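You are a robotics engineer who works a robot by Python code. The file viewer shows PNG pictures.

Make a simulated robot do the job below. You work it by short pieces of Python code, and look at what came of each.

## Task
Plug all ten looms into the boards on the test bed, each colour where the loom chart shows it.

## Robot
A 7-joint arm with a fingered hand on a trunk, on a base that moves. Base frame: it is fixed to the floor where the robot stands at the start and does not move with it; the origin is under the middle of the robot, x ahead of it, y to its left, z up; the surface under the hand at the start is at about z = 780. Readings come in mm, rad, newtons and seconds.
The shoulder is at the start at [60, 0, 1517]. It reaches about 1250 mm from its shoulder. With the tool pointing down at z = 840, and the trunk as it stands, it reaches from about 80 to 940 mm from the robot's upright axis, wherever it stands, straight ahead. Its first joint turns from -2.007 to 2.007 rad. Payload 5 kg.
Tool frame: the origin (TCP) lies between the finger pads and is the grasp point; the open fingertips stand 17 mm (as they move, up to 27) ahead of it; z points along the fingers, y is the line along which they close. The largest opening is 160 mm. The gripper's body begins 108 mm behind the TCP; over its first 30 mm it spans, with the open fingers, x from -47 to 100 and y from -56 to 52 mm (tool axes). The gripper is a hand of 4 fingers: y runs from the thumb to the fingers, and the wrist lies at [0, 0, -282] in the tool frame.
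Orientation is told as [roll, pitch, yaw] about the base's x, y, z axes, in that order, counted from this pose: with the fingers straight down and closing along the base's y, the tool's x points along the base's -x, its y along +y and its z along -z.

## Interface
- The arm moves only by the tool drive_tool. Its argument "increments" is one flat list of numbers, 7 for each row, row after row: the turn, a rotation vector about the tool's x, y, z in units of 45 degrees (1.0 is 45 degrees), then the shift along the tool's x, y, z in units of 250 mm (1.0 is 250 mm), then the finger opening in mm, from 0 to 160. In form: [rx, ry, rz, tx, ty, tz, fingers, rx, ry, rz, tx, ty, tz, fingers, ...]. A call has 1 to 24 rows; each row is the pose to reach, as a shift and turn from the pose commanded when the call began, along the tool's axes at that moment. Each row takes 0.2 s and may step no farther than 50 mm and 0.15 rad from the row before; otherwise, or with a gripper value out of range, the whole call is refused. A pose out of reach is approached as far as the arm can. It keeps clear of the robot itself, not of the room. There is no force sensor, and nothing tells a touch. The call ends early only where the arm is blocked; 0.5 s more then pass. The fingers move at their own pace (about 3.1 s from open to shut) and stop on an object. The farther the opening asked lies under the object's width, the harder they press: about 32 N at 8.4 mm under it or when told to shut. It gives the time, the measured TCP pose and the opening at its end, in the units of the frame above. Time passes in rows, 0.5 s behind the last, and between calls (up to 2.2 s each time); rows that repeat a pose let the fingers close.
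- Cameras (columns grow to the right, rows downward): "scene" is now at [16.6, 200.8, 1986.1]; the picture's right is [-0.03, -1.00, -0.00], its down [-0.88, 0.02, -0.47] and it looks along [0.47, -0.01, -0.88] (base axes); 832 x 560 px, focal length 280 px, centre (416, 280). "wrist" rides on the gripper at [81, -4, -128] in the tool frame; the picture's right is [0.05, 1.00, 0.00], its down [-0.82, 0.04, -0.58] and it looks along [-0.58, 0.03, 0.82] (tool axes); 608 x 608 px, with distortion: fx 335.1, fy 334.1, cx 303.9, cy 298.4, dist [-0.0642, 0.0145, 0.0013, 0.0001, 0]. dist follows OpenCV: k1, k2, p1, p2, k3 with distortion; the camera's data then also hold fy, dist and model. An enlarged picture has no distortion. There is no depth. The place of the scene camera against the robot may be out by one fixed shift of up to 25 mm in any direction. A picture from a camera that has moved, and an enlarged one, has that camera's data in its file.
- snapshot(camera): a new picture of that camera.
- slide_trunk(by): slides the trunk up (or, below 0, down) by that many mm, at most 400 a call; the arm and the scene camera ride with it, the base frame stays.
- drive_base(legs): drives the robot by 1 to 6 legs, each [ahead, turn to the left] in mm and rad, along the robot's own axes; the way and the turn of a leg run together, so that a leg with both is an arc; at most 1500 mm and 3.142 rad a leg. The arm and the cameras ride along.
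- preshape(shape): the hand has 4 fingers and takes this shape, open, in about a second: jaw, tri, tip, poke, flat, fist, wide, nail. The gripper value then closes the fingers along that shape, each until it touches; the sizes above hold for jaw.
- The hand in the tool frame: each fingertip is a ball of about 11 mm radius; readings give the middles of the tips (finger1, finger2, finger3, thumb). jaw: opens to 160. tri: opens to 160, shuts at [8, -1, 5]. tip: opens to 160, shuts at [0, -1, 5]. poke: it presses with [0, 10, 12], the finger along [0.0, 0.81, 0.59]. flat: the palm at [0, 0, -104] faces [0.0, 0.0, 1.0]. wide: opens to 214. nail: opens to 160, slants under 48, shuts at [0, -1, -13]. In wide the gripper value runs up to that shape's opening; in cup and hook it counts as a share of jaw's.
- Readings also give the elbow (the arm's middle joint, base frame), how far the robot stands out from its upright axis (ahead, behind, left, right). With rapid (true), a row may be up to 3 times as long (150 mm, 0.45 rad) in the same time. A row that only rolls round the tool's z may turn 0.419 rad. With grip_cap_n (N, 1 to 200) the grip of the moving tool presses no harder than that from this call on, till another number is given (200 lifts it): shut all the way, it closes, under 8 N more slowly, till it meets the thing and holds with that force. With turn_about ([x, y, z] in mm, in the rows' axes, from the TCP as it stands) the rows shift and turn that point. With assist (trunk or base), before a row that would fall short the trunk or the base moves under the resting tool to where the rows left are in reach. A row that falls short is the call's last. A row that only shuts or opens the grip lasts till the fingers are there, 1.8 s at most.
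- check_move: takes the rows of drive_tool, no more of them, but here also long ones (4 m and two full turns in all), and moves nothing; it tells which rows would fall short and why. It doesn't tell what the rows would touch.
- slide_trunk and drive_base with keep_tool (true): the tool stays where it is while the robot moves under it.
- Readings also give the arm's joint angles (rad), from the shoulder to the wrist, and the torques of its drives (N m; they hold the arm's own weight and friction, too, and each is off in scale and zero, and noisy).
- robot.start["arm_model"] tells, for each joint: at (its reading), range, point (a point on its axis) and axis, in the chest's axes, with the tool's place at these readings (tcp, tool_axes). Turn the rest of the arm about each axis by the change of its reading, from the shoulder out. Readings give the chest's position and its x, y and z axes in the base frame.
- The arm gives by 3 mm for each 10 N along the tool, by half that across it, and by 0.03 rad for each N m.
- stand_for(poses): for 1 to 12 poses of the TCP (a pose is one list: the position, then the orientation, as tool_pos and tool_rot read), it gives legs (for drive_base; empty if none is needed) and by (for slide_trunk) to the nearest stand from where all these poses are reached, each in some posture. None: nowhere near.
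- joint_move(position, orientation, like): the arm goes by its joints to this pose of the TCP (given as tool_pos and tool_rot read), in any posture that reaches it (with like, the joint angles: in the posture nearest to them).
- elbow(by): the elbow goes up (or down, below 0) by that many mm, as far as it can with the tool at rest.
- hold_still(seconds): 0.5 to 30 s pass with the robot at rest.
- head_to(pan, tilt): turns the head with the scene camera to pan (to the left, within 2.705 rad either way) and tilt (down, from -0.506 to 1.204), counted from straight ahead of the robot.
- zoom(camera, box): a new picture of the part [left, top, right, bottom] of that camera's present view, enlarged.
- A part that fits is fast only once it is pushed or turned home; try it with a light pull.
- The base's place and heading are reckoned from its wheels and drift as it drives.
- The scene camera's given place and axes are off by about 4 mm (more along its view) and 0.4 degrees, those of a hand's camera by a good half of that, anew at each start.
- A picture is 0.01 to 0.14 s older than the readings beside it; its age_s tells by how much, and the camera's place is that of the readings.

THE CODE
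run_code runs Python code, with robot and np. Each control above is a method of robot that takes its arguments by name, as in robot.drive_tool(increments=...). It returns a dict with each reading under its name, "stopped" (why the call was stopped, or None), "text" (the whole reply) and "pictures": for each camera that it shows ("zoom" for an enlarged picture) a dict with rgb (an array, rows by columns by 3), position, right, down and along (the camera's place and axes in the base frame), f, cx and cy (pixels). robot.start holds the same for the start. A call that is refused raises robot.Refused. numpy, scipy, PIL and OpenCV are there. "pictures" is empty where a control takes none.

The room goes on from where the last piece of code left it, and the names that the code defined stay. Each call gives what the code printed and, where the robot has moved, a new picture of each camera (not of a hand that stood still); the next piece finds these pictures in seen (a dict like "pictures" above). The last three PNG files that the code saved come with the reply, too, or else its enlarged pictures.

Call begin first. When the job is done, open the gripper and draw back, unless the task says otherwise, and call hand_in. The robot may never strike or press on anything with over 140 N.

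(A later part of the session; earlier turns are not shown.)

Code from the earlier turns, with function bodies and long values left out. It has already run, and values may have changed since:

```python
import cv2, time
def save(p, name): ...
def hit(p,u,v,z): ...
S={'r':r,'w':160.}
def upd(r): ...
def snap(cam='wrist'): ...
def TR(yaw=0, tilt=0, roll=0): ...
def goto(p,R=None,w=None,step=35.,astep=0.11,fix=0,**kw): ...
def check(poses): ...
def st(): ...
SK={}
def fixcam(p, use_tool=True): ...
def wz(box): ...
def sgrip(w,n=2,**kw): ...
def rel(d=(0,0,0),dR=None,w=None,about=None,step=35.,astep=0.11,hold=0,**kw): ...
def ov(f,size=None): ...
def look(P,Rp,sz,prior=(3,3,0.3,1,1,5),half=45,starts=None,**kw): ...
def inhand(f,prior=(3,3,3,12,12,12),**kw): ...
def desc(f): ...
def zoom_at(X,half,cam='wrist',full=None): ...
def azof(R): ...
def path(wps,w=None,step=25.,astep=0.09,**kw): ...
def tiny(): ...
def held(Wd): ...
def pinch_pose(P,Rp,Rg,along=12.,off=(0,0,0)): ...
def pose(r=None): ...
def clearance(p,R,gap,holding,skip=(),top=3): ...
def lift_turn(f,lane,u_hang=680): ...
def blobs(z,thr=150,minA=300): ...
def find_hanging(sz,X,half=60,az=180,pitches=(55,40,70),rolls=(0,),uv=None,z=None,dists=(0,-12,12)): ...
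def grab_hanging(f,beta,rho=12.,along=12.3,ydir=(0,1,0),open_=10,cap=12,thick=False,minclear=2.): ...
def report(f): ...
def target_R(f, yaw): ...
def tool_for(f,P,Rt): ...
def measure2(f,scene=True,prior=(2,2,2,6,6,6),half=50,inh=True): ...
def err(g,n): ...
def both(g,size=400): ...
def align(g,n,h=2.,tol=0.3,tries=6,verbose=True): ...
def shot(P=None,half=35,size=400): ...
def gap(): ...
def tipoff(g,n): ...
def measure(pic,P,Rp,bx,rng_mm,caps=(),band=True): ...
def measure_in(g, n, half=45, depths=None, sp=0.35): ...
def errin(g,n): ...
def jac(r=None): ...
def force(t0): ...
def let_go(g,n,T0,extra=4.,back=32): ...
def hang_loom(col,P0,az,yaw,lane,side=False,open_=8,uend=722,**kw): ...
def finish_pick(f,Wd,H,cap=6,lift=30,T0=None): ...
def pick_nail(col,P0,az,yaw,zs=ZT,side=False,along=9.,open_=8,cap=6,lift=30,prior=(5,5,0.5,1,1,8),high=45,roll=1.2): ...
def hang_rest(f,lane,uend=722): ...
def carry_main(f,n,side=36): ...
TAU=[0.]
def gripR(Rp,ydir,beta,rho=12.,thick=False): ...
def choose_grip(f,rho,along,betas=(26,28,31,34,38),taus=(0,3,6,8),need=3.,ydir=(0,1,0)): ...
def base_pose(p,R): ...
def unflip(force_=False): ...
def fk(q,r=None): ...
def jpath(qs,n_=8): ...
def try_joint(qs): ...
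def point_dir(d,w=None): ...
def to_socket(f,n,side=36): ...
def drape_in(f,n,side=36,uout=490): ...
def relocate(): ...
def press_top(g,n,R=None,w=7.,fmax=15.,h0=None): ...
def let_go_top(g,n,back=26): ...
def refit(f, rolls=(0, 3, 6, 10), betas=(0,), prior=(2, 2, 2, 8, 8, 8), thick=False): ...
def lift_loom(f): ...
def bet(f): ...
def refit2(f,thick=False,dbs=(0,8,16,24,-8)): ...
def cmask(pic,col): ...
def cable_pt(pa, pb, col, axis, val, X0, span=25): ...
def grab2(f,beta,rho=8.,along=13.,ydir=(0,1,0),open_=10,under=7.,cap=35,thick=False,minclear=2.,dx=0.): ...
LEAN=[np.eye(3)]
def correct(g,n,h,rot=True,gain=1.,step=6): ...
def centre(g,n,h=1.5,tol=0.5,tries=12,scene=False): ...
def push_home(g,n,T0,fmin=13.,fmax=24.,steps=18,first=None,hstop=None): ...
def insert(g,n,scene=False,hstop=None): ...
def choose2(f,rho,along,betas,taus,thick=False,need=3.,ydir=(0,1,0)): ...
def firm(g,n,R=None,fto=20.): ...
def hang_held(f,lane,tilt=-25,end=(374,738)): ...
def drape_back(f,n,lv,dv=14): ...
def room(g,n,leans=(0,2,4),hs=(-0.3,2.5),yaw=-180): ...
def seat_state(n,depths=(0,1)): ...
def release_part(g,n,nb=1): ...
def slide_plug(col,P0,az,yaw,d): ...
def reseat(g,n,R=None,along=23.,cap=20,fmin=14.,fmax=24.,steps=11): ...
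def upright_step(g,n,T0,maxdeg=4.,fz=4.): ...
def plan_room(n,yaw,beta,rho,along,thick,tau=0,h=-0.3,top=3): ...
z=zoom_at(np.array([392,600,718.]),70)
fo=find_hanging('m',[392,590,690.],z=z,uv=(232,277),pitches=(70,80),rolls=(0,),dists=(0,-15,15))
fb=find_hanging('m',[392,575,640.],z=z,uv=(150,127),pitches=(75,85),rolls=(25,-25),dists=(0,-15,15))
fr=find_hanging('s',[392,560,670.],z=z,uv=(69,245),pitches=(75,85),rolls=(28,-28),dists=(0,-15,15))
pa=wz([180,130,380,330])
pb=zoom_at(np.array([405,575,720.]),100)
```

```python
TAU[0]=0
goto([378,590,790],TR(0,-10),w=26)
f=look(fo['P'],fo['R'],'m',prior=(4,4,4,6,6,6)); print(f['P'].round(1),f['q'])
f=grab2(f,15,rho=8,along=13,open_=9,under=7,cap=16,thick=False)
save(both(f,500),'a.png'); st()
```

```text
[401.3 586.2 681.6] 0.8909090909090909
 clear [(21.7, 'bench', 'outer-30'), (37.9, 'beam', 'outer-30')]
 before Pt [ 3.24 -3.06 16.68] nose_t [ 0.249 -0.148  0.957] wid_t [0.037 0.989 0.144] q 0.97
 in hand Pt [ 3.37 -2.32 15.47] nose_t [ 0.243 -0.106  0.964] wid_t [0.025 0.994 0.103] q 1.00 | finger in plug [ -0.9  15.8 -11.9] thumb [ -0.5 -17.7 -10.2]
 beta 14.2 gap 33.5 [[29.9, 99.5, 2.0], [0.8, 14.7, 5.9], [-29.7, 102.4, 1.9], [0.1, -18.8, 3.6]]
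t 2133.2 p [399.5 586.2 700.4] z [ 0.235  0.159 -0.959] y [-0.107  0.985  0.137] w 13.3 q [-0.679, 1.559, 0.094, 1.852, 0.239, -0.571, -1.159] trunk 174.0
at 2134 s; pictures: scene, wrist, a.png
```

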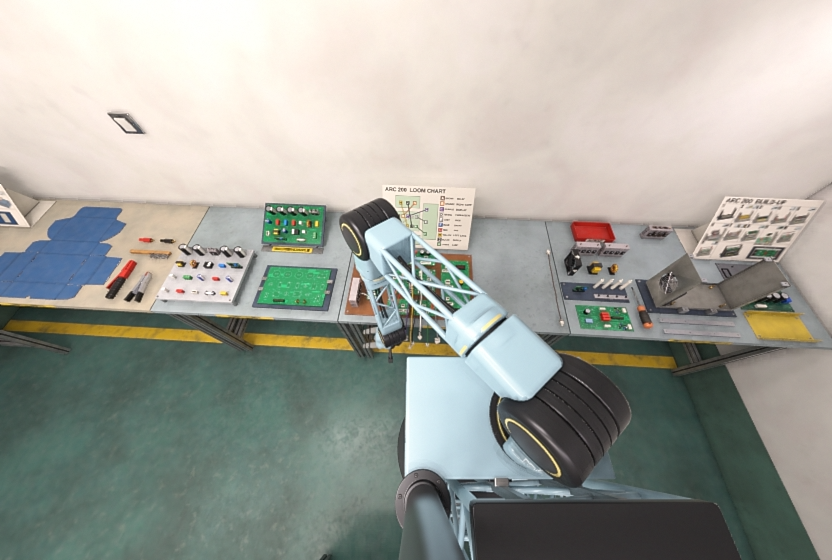

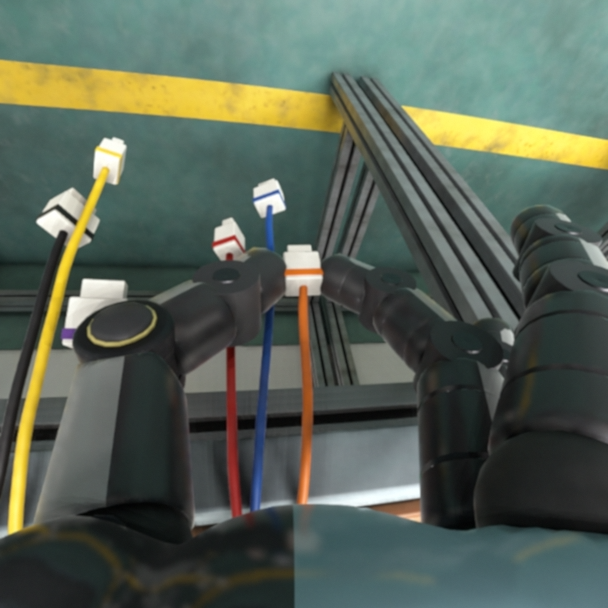

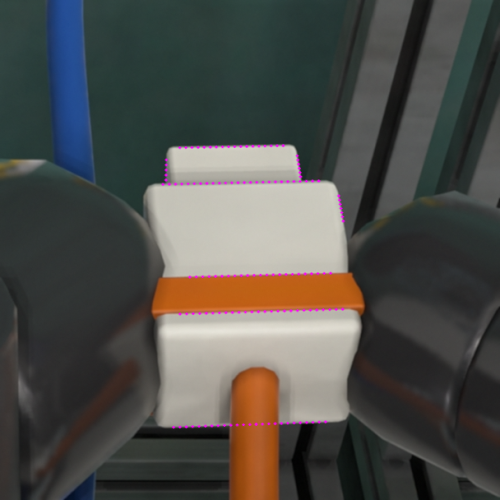

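```python
sgrip(0,3,grip_cap_n=24); f=refit2(f,False); report(f); print(gap())
R=pose()[1]
path([([385,595,740],R),([385,610,810],R),([430,620,890],TR(-10,-5,4))],step=12); held(16.6)
f=refit2(f,False); report(f); print(gap(),bet(f))
z2=zoom_at([520,580,830],55,'scene'); save(np.hstack([both(f,400),cv2.resize(z2['rgb'],(594,400))]),'a.png'); st()
```

```text
in hand Pt [ 3.47 -2.28 15.07] nose_t [ 0.243 -0.101  0.965] wid_t [0.024 0.995 0.098] q 1.00 | finger in plug [ -1.1  15.9 -11.5] thumb [ -0.7 -17.6  -9.9]
33.5
 in hand Pt [ 3.31 -2.25 15.26] nose_t [ 0.243 -0.1    0.965] wid_t [0.019 0.995 0.099] q 0.95 | finger in plug [ -0.8  15.9 -11.6] thumb [ -0.5 -17.6 -10.1]
33.5 14.1
t 2138.5 p [430.3 621.3 891.7] z [ 0.091  0.048 -0.995] y [0.177 0.982 0.064] w 12.3 q [-0.747, 1.14, 0.023, 1.997, 0.536, -0.106, -1.112] trunk 174.0
at 2139 s; pictures: scene, wrist, a.png
```

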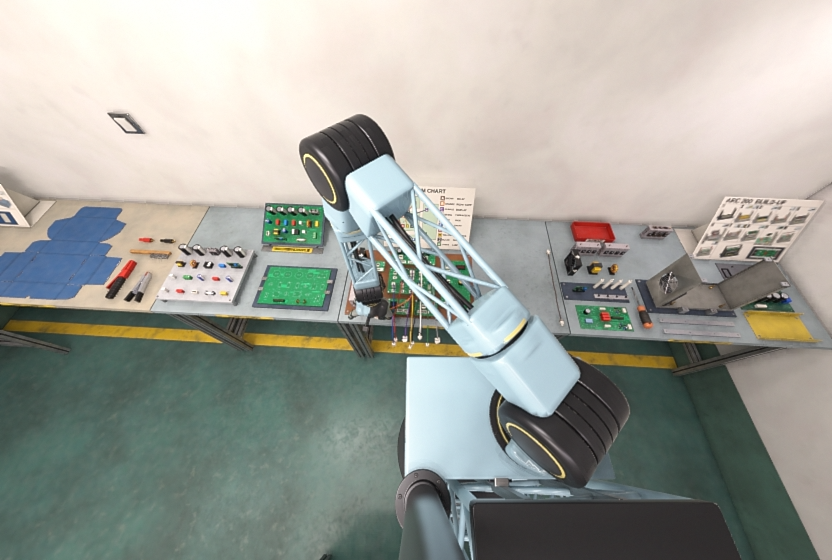

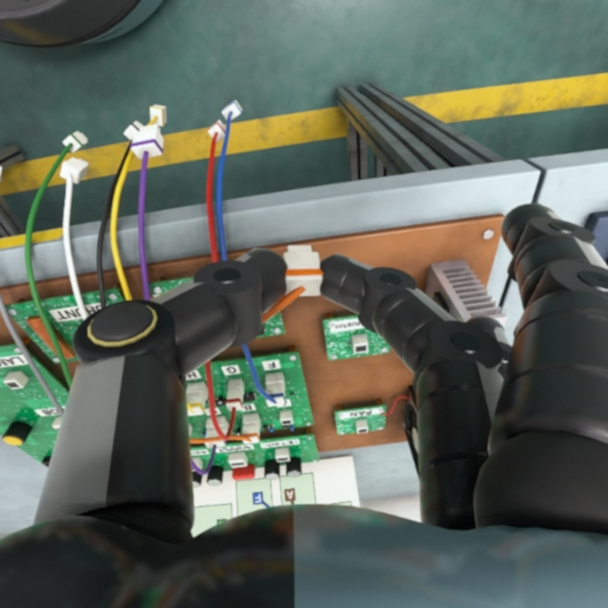

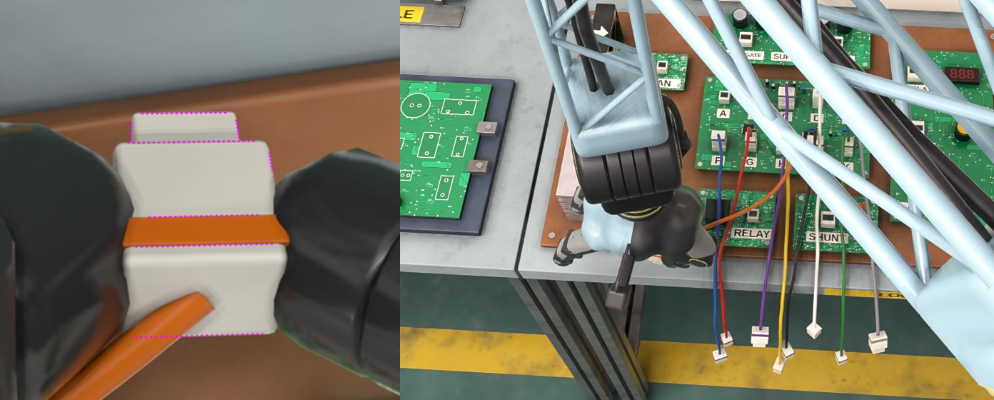

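```python
n='RG'; X=SK[n]; Rt,Rp=target_R(f,-180); print(Rt.round(2)); room(f,n,leans=(0,),hs=(-0.3,))
path([([520,600,1030],TR(-30,0,4)),([590,550,1115],TR(-80,0,4)),([650,480,1135],TR(-135,-5,4)),([715,420,1090],Rt)],step=16,astep=0.09); held(16.6)
f=refit2(f,False); report(f)
z2=zoom_at([690,480,900],55,'scene'); save(z2,'a.png'); st()
```

```text
[[ 0.97  0.01 -0.24]
 [-0.02 -0.99 -0.1 ]
 [-0.24  0.1  -0.96]]
0 -0.3 [(4.7, 'caps2', 'thumb'), (9.5, 'gate', 'thumb'), (16.9, 'sDISP', 'outer-30')]
 in hand Pt [ 3.64 -2.25 14.86] nose_t [ 0.247 -0.087  0.965] wid_t [0.023 0.996 0.084] q 0.99 | finger in plug [ -1.3  16.1 -11.1] thumb [ -0.8 -17.5 -10. ]
t 2147.8 p [ 715.6  419.6 1087.2] z [-0.241 -0.1   -0.965] y [ 0.009 -0.995  0.101] w 12.3 q [-0.791, 1.253, -0.932, 1.478, 0.929, 1.203, 1.271] trunk 174.0
at 2148 s; pictures: scene, wrist, a.png
```

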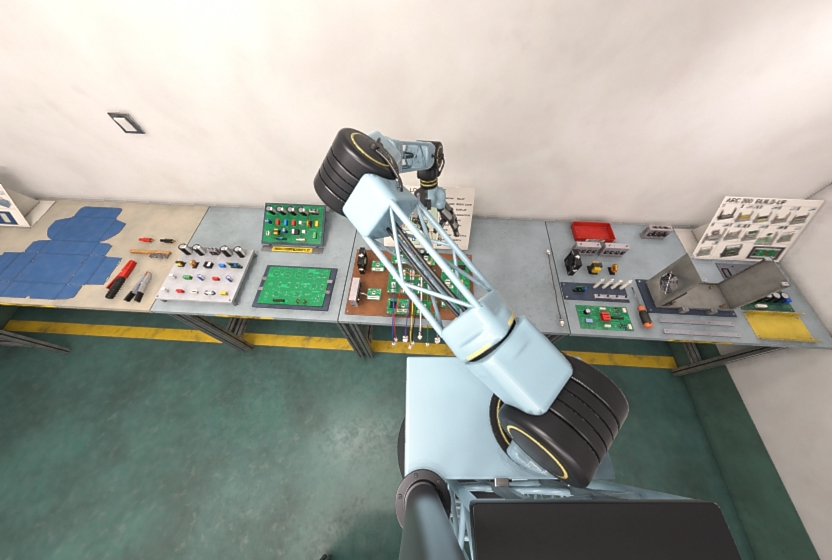

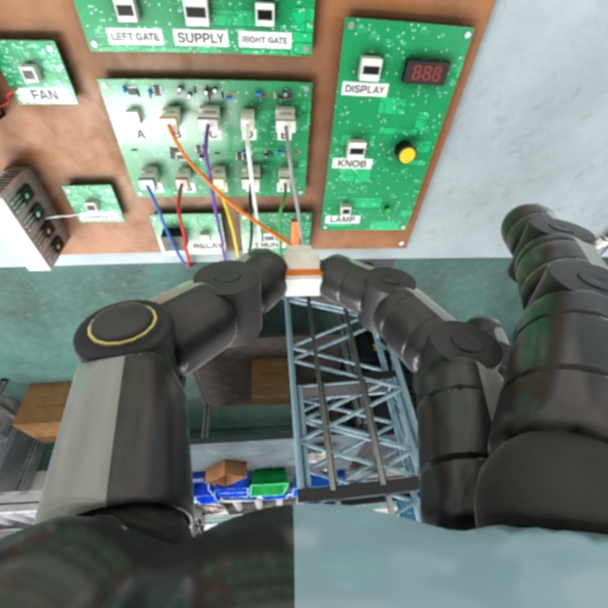

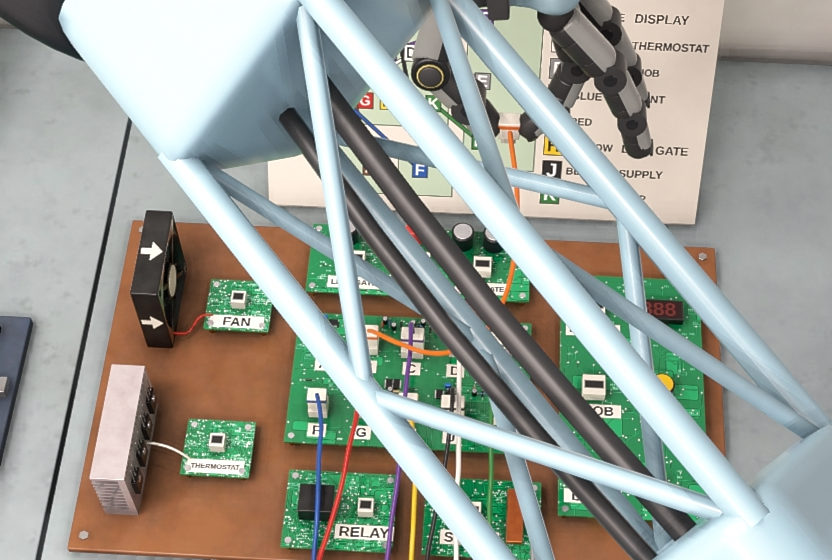

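```python
Rt,Rp=target_R(f,-180)
print(check([([750,410,990],Rt),(tool_for(f,X+[0,0,40],Rt),Rt),(tool_for(f,X+[0,0,-8],Rt),Rt)]))
upd(robot.slide_trunk(by=-60,keep_tool=True))
print(check([([750,410,990],Rt),(tool_for(f,X+[0,0,40],Rt),Rt),(tool_for(f,X+[0,0,-8],Rt),Rt)]))
path([([755,405,990],Rt),([772,420,915],Rt)],step=14); held(16.6)
goto(tool_for(f,X+[0,0,40],Rt),Rt,step=10,fix=1)
g=measure2(f,False); print(err(g,n),bet(g)); report(g)
z2=zoom_at([700,460,830],45,'scene'); save(np.hstack([both(g,400),cv2.resize(z2['rgb'],(594,400))]),'a.png'); st()
```

```text
every row is in reach
fingertips at the last pose, as now bent (base frame): [[849.0, 198.0, 819.0], [833.0, 282.0, 819.0], [792.0, 209.0, 835.0], [838.0, 316.0, 818.0]]
every row is in reach
fingertips at the last pose, as now bent (base frame): [[848.0, 198.0, 818.0], [832.0, 282.0, 818.0], [791.0, 209.0, 834.0], [838.0, 316.0, 817.0]]
tip off [ 0.14 -0.7  31.84] lean(u,v) -0.2 0.2 yaw -0.3 q 1.00 loc (210, np.float64(0.11)) 14.2
 in hand Pt [ 3.69 -2.17 14.74] nose_t [ 0.245 -0.093  0.965] wid_t [0.018 0.996 0.091] q 1.00 | finger in plug [ -1.3  15.9 -11.1] thumb [ -1.  -17.6  -9.8]
t 2155.1 p [773.1 433.1 868.4] z [-0.253 -0.086 -0.964] y [ 0.003 -0.996  0.088] w 12.3 q [-0.63, 1.52, -0.833, 1.112, 0.976, 1.182, 1.395] trunk 238.0
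at 2155 s; pictures: scene, wrist, a.png
```

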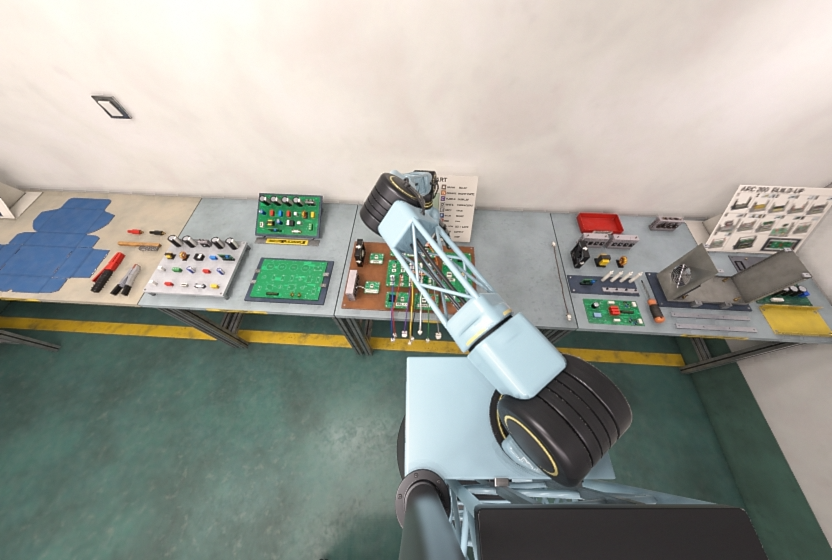

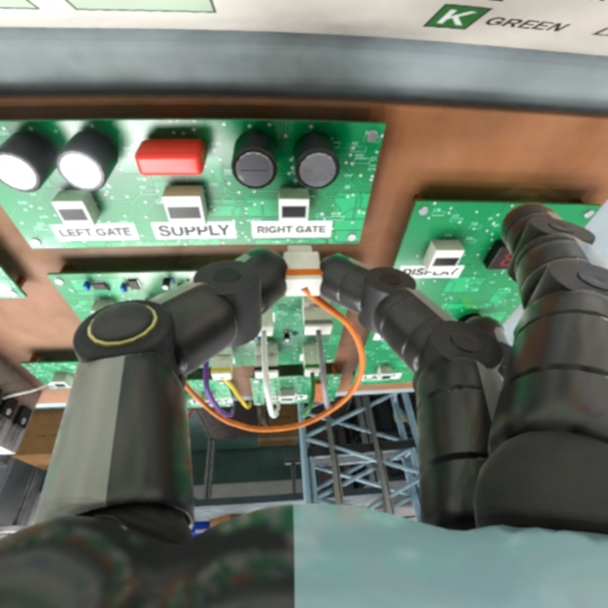

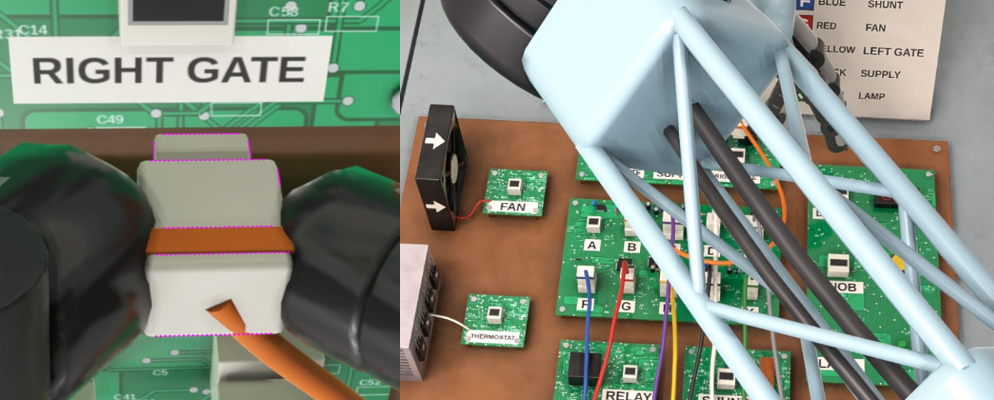

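```python
LEAN[0]=np.eye(3)
g,ok=insert(g,n); print(ok); save(ov(g,600),'a.png')
```

```text
tip off [-0.46 -0.    1.53] lean(u,v) -0.3 -0.1 yaw -0.0 q 0.98 loc (89, np.float64(0.07))
   h 7.22 lean -0.8 -0.0 q 0.97 Pt [ 3.1 -2.1 15.4] gap 34.0 F [-0.5  0.1  1.4] (7.1, 'caps2', 'thumb')
   h 6.50 lean 1.0 -0.7 q 0.95 Pt [ 3.7 -1.9 14.9] gap 32.5 F [ 0.  -0.3  3.4] (7.3, 'caps2', 'thumb')
   h 5.72 lean -0.3 -0.6 q 0.98 Pt [ 3.3 -1.7 14.7] gap 32.5 F [-0.1 -1.3  7.7] (6.5, 'caps2', 'thumb')
   h 4.50 lean 0.9 -0.9 q 0.96 Pt [ 3.6 -1.6 14.4] gap 32.5 F [ 0.1 -0.8  8.3] (6.4, 'caps2', 'thumb')
   h 2.22 lean 0.8 -0.9 q 0.96 Pt [ 3.6 -1.6 14.4] gap 32.5 F [ 0.1 -0.8  8.2] (5.7, 'caps2', 'thumb')
   h -0.06 lean -0.6 -0.7 q 0.94 Pt [ 3.2 -1.6 14.4] gap 32.5 F [-0.2 -0.1  8.4] (4.5, 'caps2', 'thumb')
   h -0.10 lean -0.2 -0.9 q 0.95 Pt [ 3.3 -1.6 14.2] gap 32.5 F [ 0.  -0.  12.9] (4.6, 'caps2', 'thumb')
   h -0.20 lean -0.3 -1.1 q 0.96 Pt [ 3.2 -1.6 14. ] gap 32.9 F [-0.4  1.2 16.2] (4.5, 'caps2', 'thumb')
True
at 2162 s; pictures: scene, wrist, a.png
```

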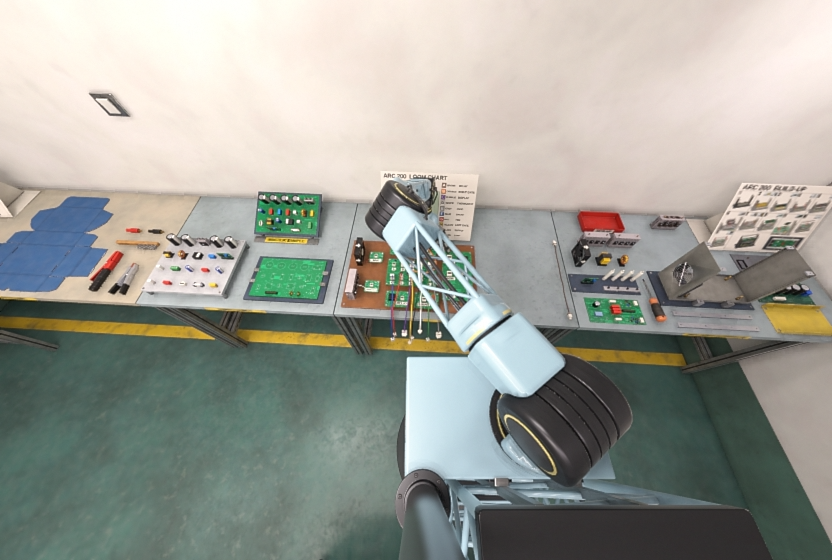

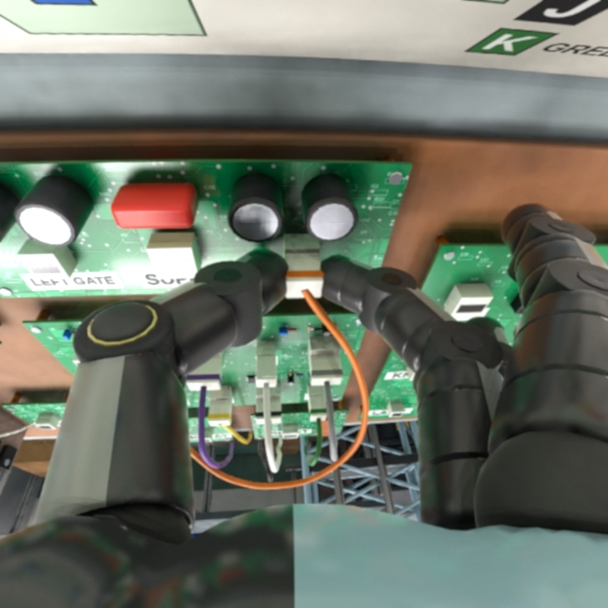

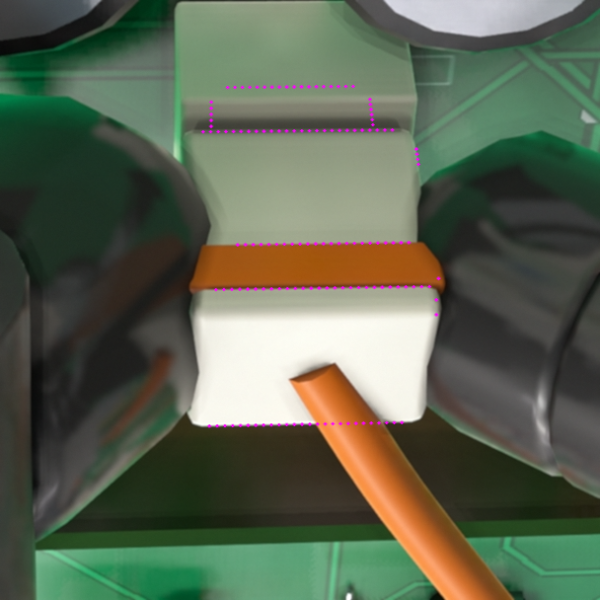

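```python
g=let_go(g,n,g['T0'])
R=pose()[1]; rel([0,0,60],step=15); rel([-30,-20,100],step=25)
upd(robot.slide_trunk(by=70,keep_tool=True))
goto([650,150,1050],TR(-90,0),step=30); goto([560,-60,1000],TR(0,0),step=30)
def overview():
    z=zoom_at([600,500,790],62,'scene'); save(z,'a.png'); return z
zo=overview(); st()
```

```text
open gap 42.6 off-centre -0.2 h 0.28
   RG final: h -0.41 lean 2.2 0.7 q 0.90
t 2181.4 p [560.3 -58.6 999.1] z [ 0.     0.003 -1.   ] y [0.003 1.    0.003] w 20.4 q [0.532, 0.937, -0.051, 1.962, 0.183, 0.248, -2.25] trunk 178.0
at 2181 s; pictures: scene, wrist, a.png
```

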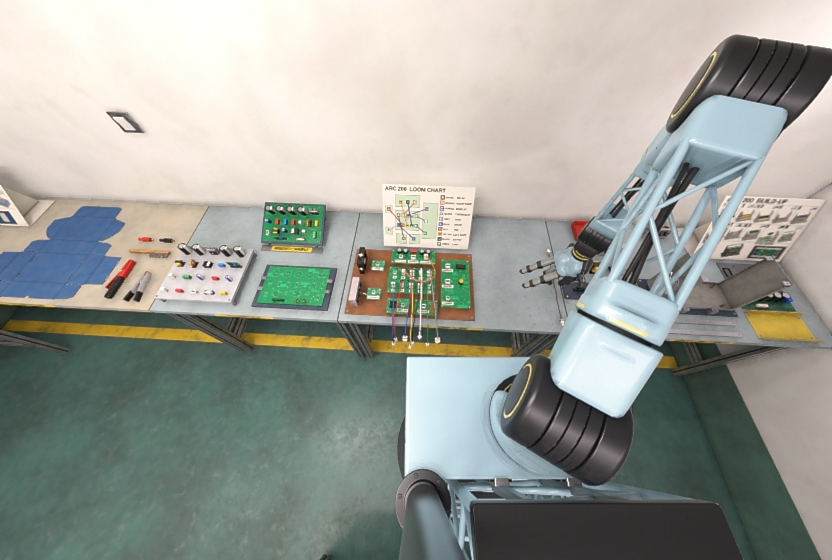

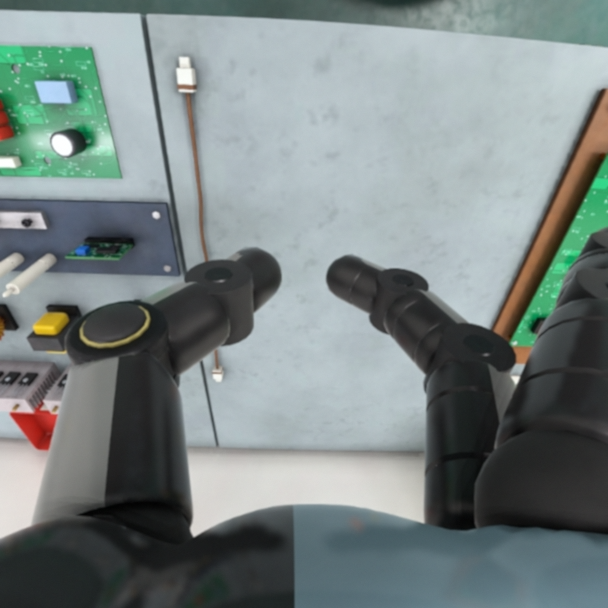

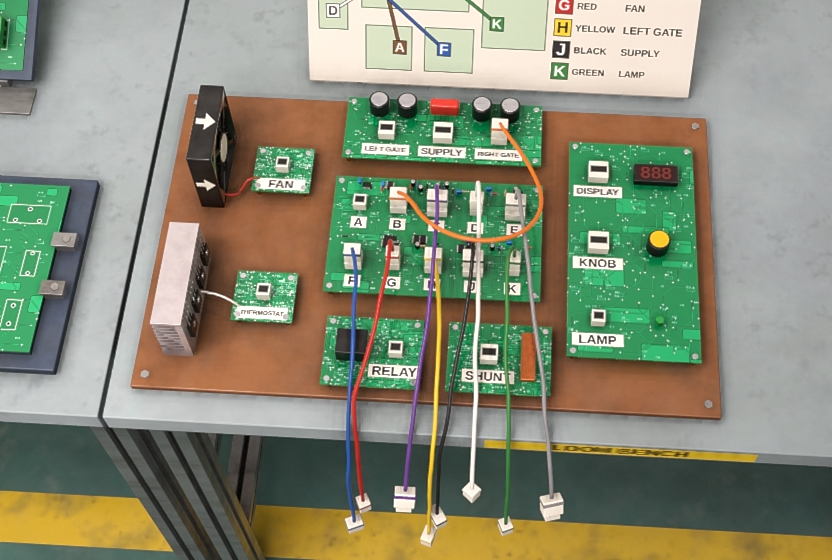

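```python
for yaw,thick in ((-180,False),(0,False),(-90,True)):
    for beta in (15,25):
        for rho in (6,10):
            for along in (13,15.5):
                p,Rg,c,c2=plan_room('A',yaw,beta,rho,along,thick,top=2); print(yaw,beta,rho,along,c,c2)
full=fixcam(snap('wrist')); P0=hit(full,185,68,786.3); print(P0)
fb=slide_plug('brown',[482,-166],180,0,[0,45]); save(ov(fb,400),'a.png')
```

```text
-180 15 6 13 [(-3.1, 'pB', 'finger'), (6.8, 'parts1', 'outer+30')] [(-6.8, 'pB', 'finger')]
-180 15 6 15.5 [(-1.2, 'pB', 'finger'), (9.3, 'parts1', 'outer+30')] [(-4.7, 'pB', 'finger')]
-180 15 10 13 [(-1.3, 'pB', 'finger'), (6.8, 'parts1', 'thumb')] [(-4.8, 'pB', 'finger')]
-180 15 10 15.5 [(0.7, 'pB', 'finger'), (8.7, 'parts1', 'thumb')] [(-2.8, 'pB', 'finger')]
-180 25 6 13 [(-3.5, 'pB', 'finger'), (1.9, 'parts1', 'outer+30')] [(-7.0, 'pB', 'finger')]
-180 25 6 15.5 [(-1.7, 'pB', 'finger'), (4.4, 'parts1', 'outer+30')] [(-5.0, 'pB', 'finger')]
-180 25 10 13 [(-1.7, 'pB', 'finger'), (6.7, 'parts1', 'thumb')] [(-5.1, 'pB', 'finger')]
-180 25 10 15.5 [(0.3, 'pB', 'finger'), (8.6, 'parts1', 'thumb')] [(-2.9, 'pB', 'finger')]
0 15 6 13 [(-2.7, 'pB', 'thumb'), (6.7, 'parts1', 'thumb')] [(-7.9, 'pB', 'thumb')]
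0 15 6 15.5 [(-0.7, 'pB', 'thumb'), (8.7, 'parts1', 'thumb')] [(-6.2, 'pB', 'thumb')]
0 15 10 13 [(-4.5, 'pB', 'thumb'), (5.9, 'parts1', 'thumb')] [(-9.0, 'pB', 'thumb')]
0 15 10 15.5 [(-2.6, 'pB', 'thumb'), (7.9, 'parts1', 'thumb')] [(-8.0, 'pB', 'thumb')]
0 25 6 13 [(-3.3, 'pB', 'thumb'), (6.7, 'parts1', 'thumb')] [(-8.1, 'pB', 'thumb')]
0 25 6 15.5 [(-1.4, 'pB', 'thumb'), (8.7, 'parts1', 'thumb')] [(-6.7, 'pB', 'thumb')]
0 25 10 13 [(-5.0, 'pB', 'thumb'), (5.9, 'parts1', 'thumb')] [(-9.0, 'pB', 'thumb')]
0 25 10 15.5 [(-3.2, 'pB', 'thumb'), (7.9, 'parts1', 'thumb')] [(-8.3, 'pB', 'thumb')]
-90 15 6 13 [(5.8, 'parts1', 'finger'), (11.7, 'main', 'thumb')] [(6.5, 'parts1', 'finger')]
-90 15 6 15.5 [(8.3, 'parts1', 'finger'), (14.2, 'main', 'thumb')] [(9.0, 'parts1', 'finger')]
-90 15 10 13 [(6.9, 'parts1', 'finger'), (10.7, 'main', 'thumb')] [(8.0, 'parts1', 'finger')]
-90 15 10 15.5 [(9.4, 'parts1', 'finger'), (13.2, 'main', 'thumb')] [(10.5, 'parts1', 'finger')]
-90 25 6 13 [(5.9, 'parts1', 'finger'), (10.6, 'gate', 'outer+30')] [(6.5, 'parts1', 'finger')]
-90 25 6 15.5 [(8.4, 'parts1', 'finger'), (13.1, 'gate', 'outer+30')] [(9.0, 'parts1', 'finger')]
-90 25 10 13 [(6.9, 'parts1', 'finger'), (10.7, 'main', 'thumb')] [(8.0, 'parts1', 'finger')]
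-90 25 10 15.5 [(9.4, 'parts1', 'finger'), (13.2, 'main', 'thumb')] [(10.5, 'parts1', 'finger')]
[ 480.99  -164.229  786.3  ]
[ 480.8 -164.4  786.1] 179.13875190189336 0.9377946483130255
[-0.4  0.   3. ] 28.1 [ 489.4 -163.2  804.1]
[ 482.2 -117.4  786.3] 173.22257718268796 0.9173571496281708
at 2196 s; pictures: scene, wrist, a.png
```

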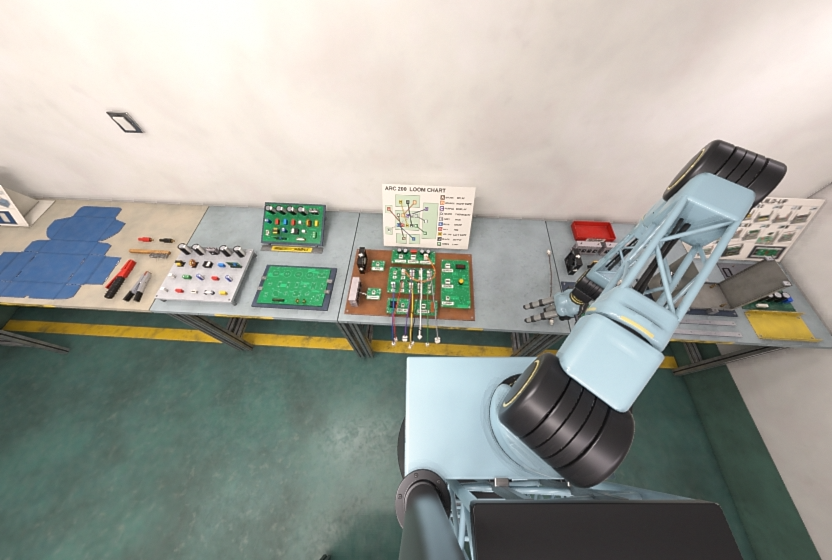

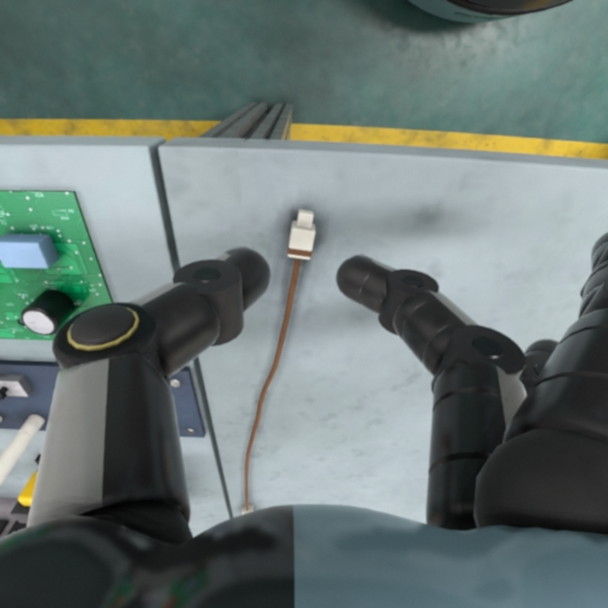

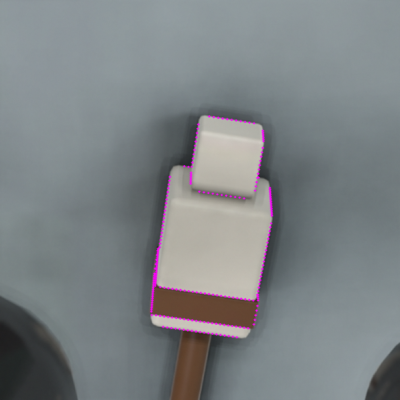

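```python
f=pick_nail('brown',fb['P'],azof(fb['R']),azof(fb['R'])-180)
lane=-108; Wd=f['Wd']
path([([470,lane,835],TR(-5))],step=14); upd(robot.elbow(by=300))
path([([400,lane+4,800],TR(-5,-8)),([374,lane+6,738],TR(-5,-25))],step=14); held(Wd); st()
f=inhand(f); print(desc(f))
sgrip(Wd+14,4); rel(-pose()[1][:,2]*45,step=12); upd(robot.preshape(shape='tip')); goto([375,lane+6,795],TR(0,-5),w=36); sgrip(36,2)
z=zoom_at(np.array([385,lane+6,725.]),60); save(z,'a.png')
```

```text
found [ 481.7 -118.2  786.9] 173.2 0.93
 at grip Pt [ 7.89 -1.35 -7.52] nose_t [1.    0.001 0.01 ] wid_t [-0.001  1.     0.021] q 0.99 [-0.2 -0.2  1. ]
 held 30.5 Pt [ 7.75 -1.29 -7.57] nose_t [1.    0.015 0.004] wid_t [-0.015  1.    -0.005] q 0.93
t 2210.0 p [ 373.4 -102.5  738.1] z [ 0.424 -0.041 -0.905] y [ 0.087  0.996 -0.004] w 9.2 q [1.332, 1.553, 0.202, 1.988, -0.368, -0.6, -2.443] trunk 178.0
Pt [ 7.77 -1.32 -7.45] nose_t [0.999 0.012 0.038] wid_t [-0.012  1.    -0.002] q 1.00
at 2217 s; pictures: scene, wrist, a.png
```

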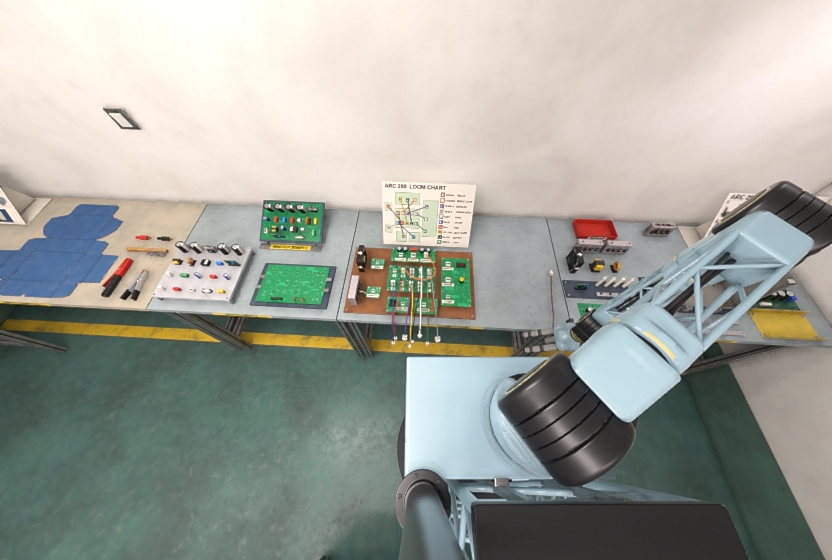

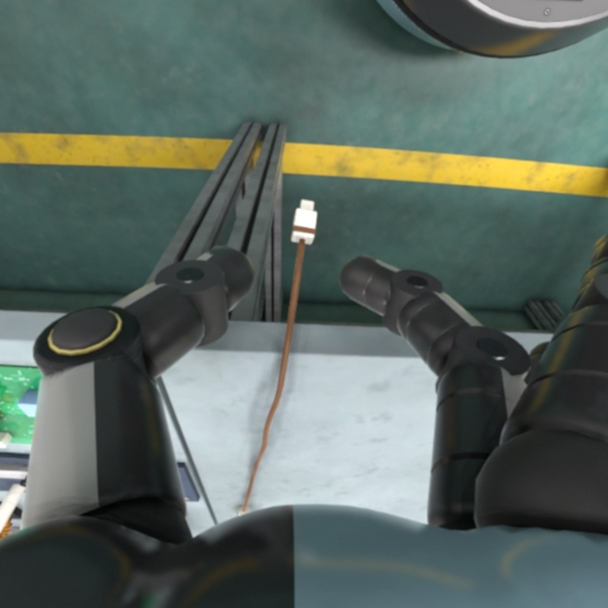

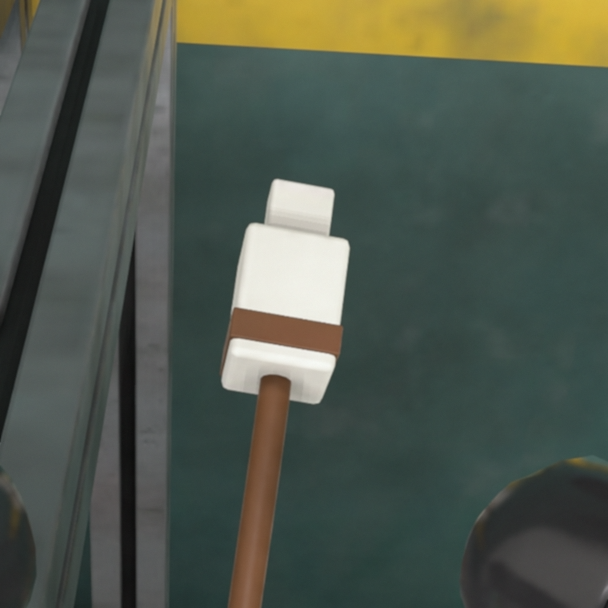

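```python
f=find_hanging('s',[376,lane+6,738.],z=z,uv=(288,300),az=173,pitches=(45,55,35),rolls=(0,),dists=(0,-10,10))
save(ov(f,500),'a.png')
TAU[0]=0
for beta in (15,20,25,30):
    Rg=gripR(f['R'],(0,1,0),beta,9,False); p=pinch_pose(f['P'],f['R'],Rg,14.5)
    print(beta,Rg[:,2].round(2),clearance(p,Rg,45,False,top=1),clearance(p,Rg,30,True,top=1),check([(p,Rg)])[:60])
```

```text
hanging [ 379.7 -103.4  718.3] nose [-0.59  0.08 -0.8 ] pitch 53.4 az 172.1 | wid [0.13 0.99 0.01] 0.96
15 [-0.34  0.2  -0.92] [(-21.8, 'bench', 'outer-30')] [(-17.7, 'bench', 'outer-30')] every row is in reach
fingertips at the last pose, as now be
20 [-0.26  0.19 -0.95] [(-18.9, 'bench', 'outer-30')] [(-14.6, 'bench', 'outer-30')] every row is in reach
fingertips at the last pose, as now be
25 [-0.17  0.17 -0.97] [(-16.5, 'bench', 'outer-30')] [(-11.1, 'bench', 'outer-30')] every row is in reach
fingertips at the last pose, as now be
30 [-0.09  0.16 -0.98] [(-14.3, 'bench', 'outer-30')] [(-7.4, 'bench', 'outer-30')] every row is in reach
fingertips at the last pose, as now be
at 2217 s; pictures: scene, wrist, a.png
```

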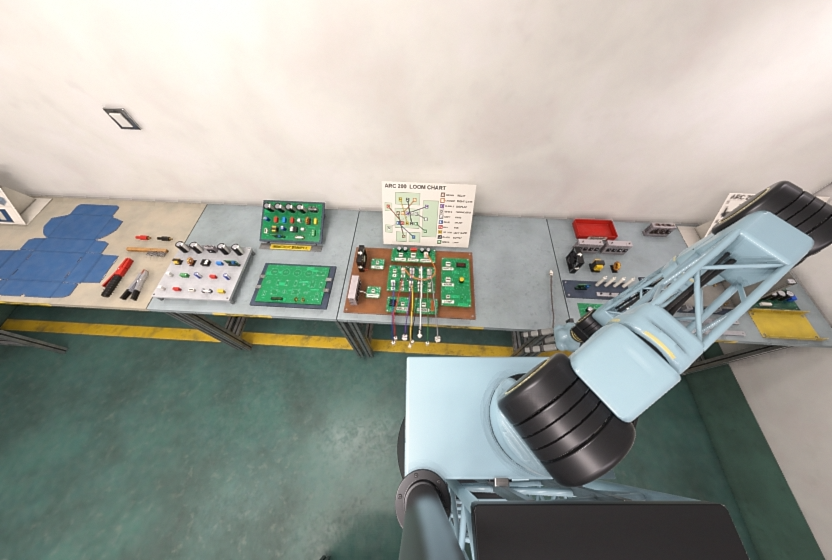

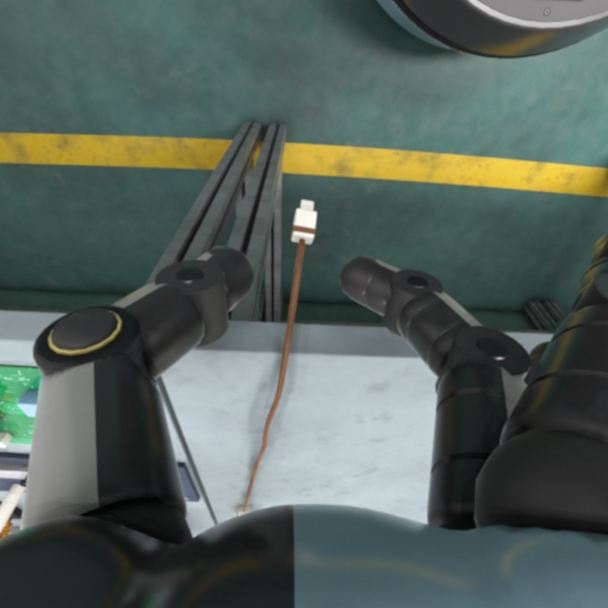

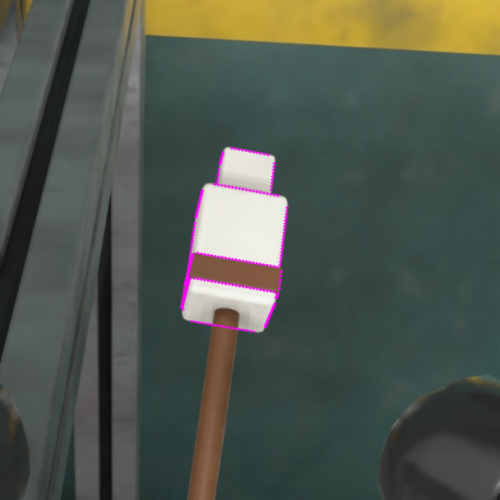

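```python
for beta in (25,30,35):
  for rho in (5,8):
    for tau in (5,8,11):
        TAU[0]=tau; Rg=gripR(f['R'],(0,1,0),beta,rho,False); p=pinch_pose(f['P'],f['R'],Rg,14.5)
        print(beta,rho,tau,Rg[:,1].round(2),clearance(p,Rg,44,False,top=1),clearance(p,Rg,30,True,top=1))
for beta in (25,30,35):
    print(beta,plan_room('A',-180,beta,7,14.5,False,top=3)[2], plan_room('A',-180,beta,10,14.5,False,top=3)[2])
tiny()
```

```text
25 5 5 [0.11 0.99 0.13] [(-5.9, 'bench', 'outer-30')] [(-3.9, 'bench', 'outer-30')]
25 5 8 [0.06 0.98 0.16] [(-1.1, 'bench', 'outer-30')] [(-0.6, 'bench', 'outer-30')]
25 5 11 [0.02 0.98 0.19] [(4.0, 'bench', 'outer-30')] [(3.0, 'bench', 'outer-30')]
25 8 5 [0.14 0.98 0.17] [(-8.4, 'bench', 'outer-30')] [(-5.3, 'bench', 'outer-30')]
25 8 8 [0.1  0.97 0.2 ] [(-3.5, 'bench', 'outer-30')] [(-2.2, 'bench', 'outer-30')]
25 8 11 [0.05 0.97 0.23] [(1.6, 'bench', 'outer-30')] [(1.3, 'bench', 'outer-30')]
30 5 5 [0.11 0.99 0.13] [(-2.5, 'bench', 'outer-30')] [(0.2, 'bench', 'outer-30')]
30 5 8 [0.06 0.98 0.16] [(2.4, 'bench', 'outer-30')] [(3.4, 'bench', 'outer-30')]
30 5 11 [0.02 0.98 0.19] [(7.3, 'bench', 'outer-30')] [(6.9, 'bench', 'outer-30')]
30 8 5 [0.14 0.98 0.17] [(-5.4, 'bench', 'outer-30')] [(-1.6, 'bench', 'outer-30')]
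30 8 8 [0.1  0.97 0.2 ] [(-0.6, 'bench', 'outer-30')] [(1.5, 'bench', 'outer-30')]
30 8 11 [0.05 0.97 0.23] [(4.4, 'bench', 'outer-30')] [(4.9, 'bench', 'outer-30')]
35 5 5 [0.11 0.99 0.13] [(0.2, 'bench', 'outer-30')] [(3.7, 'bench', 'outer-30')]
35 5 8 [0.06 0.98 0.16] [(5.3, 'bench', 'outer-30')] [(7.0, 'bench', 'outer-30')]
35 5 11 [0.02 0.98 0.19] [(10.2, 'bench', 'outer-30')] [(10.4, 'bench', 'outer-30')]
35 8 5 [0.14 0.98 0.17] [(-3.5, 'bench', 'outer-30')] [(1.0, 'bench', 'outer-30')]
35 8 8 [0.1  0.97 0.2 ] [(1.6, 'bench', 'outer-30')] [(4.7, 'bench', 'outer-30')]
35 8 11 [0.05 0.97 0.23] [(6.6, 'bench', 'outer-30')] [(8.0, 'bench', 'outer-30')]
25 [(-2.0, 'pB', 'finger'), (5.1, 'parts1', 'outer+30'), (10.9, 'pC', 'outer+30')] [(-0.5, 'pB', 'finger'), (7.8, 'parts1', 'thumb'), (10.9, 'pC', 'outer+30')]
30 [(-2.3, 'pB', 'finger'), (2.7, 'parts1', 'outer+30'), (9.7, 'sC', 'outer+30')] [(-0.8, 'pB', 'finger'), (7.7, 'parts1', 'thumb'), (9.9, 'pC', 'outer+30')]
35 [(-2.6, 'pB', 'finger'), (0.5, 'parts1', 'outer+30'), (7.6, 'sC', 'outer+30')] [(-1.2, 'pB', 'finger'), (5.6, 'parts1', 'outer+30'), (8.7, 'pC', 'outer+30')]
at 2217 s; pictures: t.png
```

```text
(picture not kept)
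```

```python
Rg=TR(8,-8,4); S['w']=20
c=f['P']-f['R'][:,2]*27   # on the cable just behind the plug
p=c-Rg@np.array([0,-1.,5.]); print(p,clearance(p,Rg,44,False,top=2),clearance(p+[0,-45,0],Rg,44,False,top=2))
rel(p+[-8,0,30]-f['tp'],Rg@f['tR'].T,step=15); rel([8,0,-30],step=10); rel([0,-48,0],step=8); rel([0,8,0],step=8); rel([-15,0,50],step=12)
sgrip(32,2)
z=zoom_at(np.array([380,-135,722.]),55); save(z,'a.png')
f=find_hanging('s',[380,-135,722.],z=z,az=182,pitches=(55,45,65),rolls=(0,),dists=(0,-10,10)); save(ov(f,500),'a.png')
```

```text
[ 394.882 -105.074  745.039] [(26.7, 'bench', 'outer-30'), (47.6, 'beam', 'outer-30')] [(26.7, 'bench', 'outer-30'), (47.6, 'beam', 'outer-30')]
 hanging [ 380.3 -115.   705.3] nose [-0.5   0.02 -0.87] pitch 60.1 az 177.6 | wid [0.02 1.   0.02] 0.98
at 2226 s; pictures: scene, wrist, a.png
```

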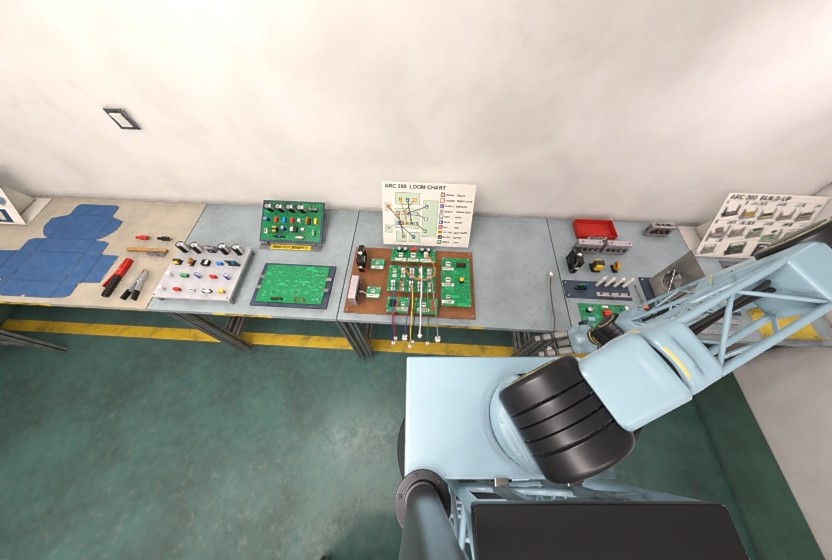

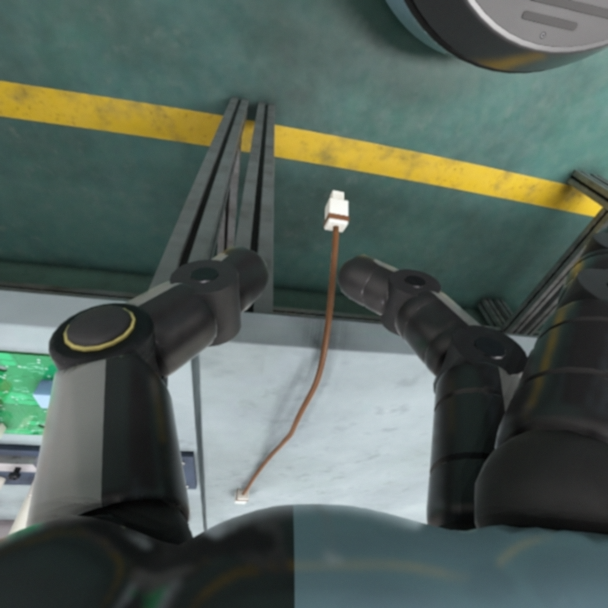

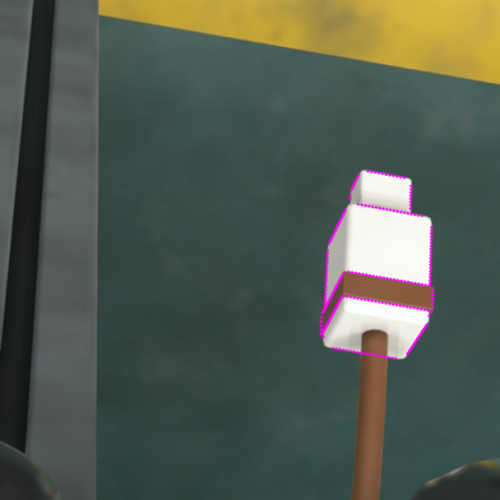

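```python
beta=choose2(f,8,14,(22,25,28,31),(0,3,6),thick=False,need=4.)
f=grab2(f,beta,rho=8,along=14,open_=9,under=7,cap=35,thick=False)
sgrip(0,3,grip_cap_n=30); f=refit2(f,False); report(f); print(gap(),bet(f))
save(both(f,500),'a.png'); st()
```

```text
beta 31 tau 0 clear 4.7 y [0.08 0.99 0.14]
 clear [(4.7, 'bench', 'outer-30'), (23.2, 'beam', 'outer-30')]
 before Pt [ 7.24 -3.4  15.85] nose_t [ 0.512 -0.141  0.848] wid_t [0.07  0.99  0.123] q 0.98
 in hand Pt [ 7.25 -3.87 15.55] nose_t [ 0.511 -0.088  0.855] wid_t [0.011 0.995 0.096] q 1.00 | finger in plug [ -0.6  14.9 -13.5] thumb [ -0.8 -13.6 -12.6]
 beta 30.9 gap 28.4 [[30.0, 95.3, 3.6], [-0.3, 12.1, 6.1], [-30.2, 106.3, -0.4], [-0.5, -16.3, 3.9]]
 in hand Pt [ 7.07 -3.31 15.57] nose_t [ 0.522 -0.102  0.847] wid_t [-0.001  0.993  0.12 ] q 1.00 | finger in plug [ -0.   13.2 -13.4] thumb [ -0.7 -12.2 -12.5]
25.4 31.6
t 2233.7 p [ 389.2 -115.   721.1] z [ 0.025  0.136 -0.99 ] y [0.082 0.987 0.138] w 5.9 q [1.019, 1.447, 0.101, 1.796, -0.152, -0.003, -2.278] trunk 193.0
at 2234 s; pictures: scene, wrist, a.png
```

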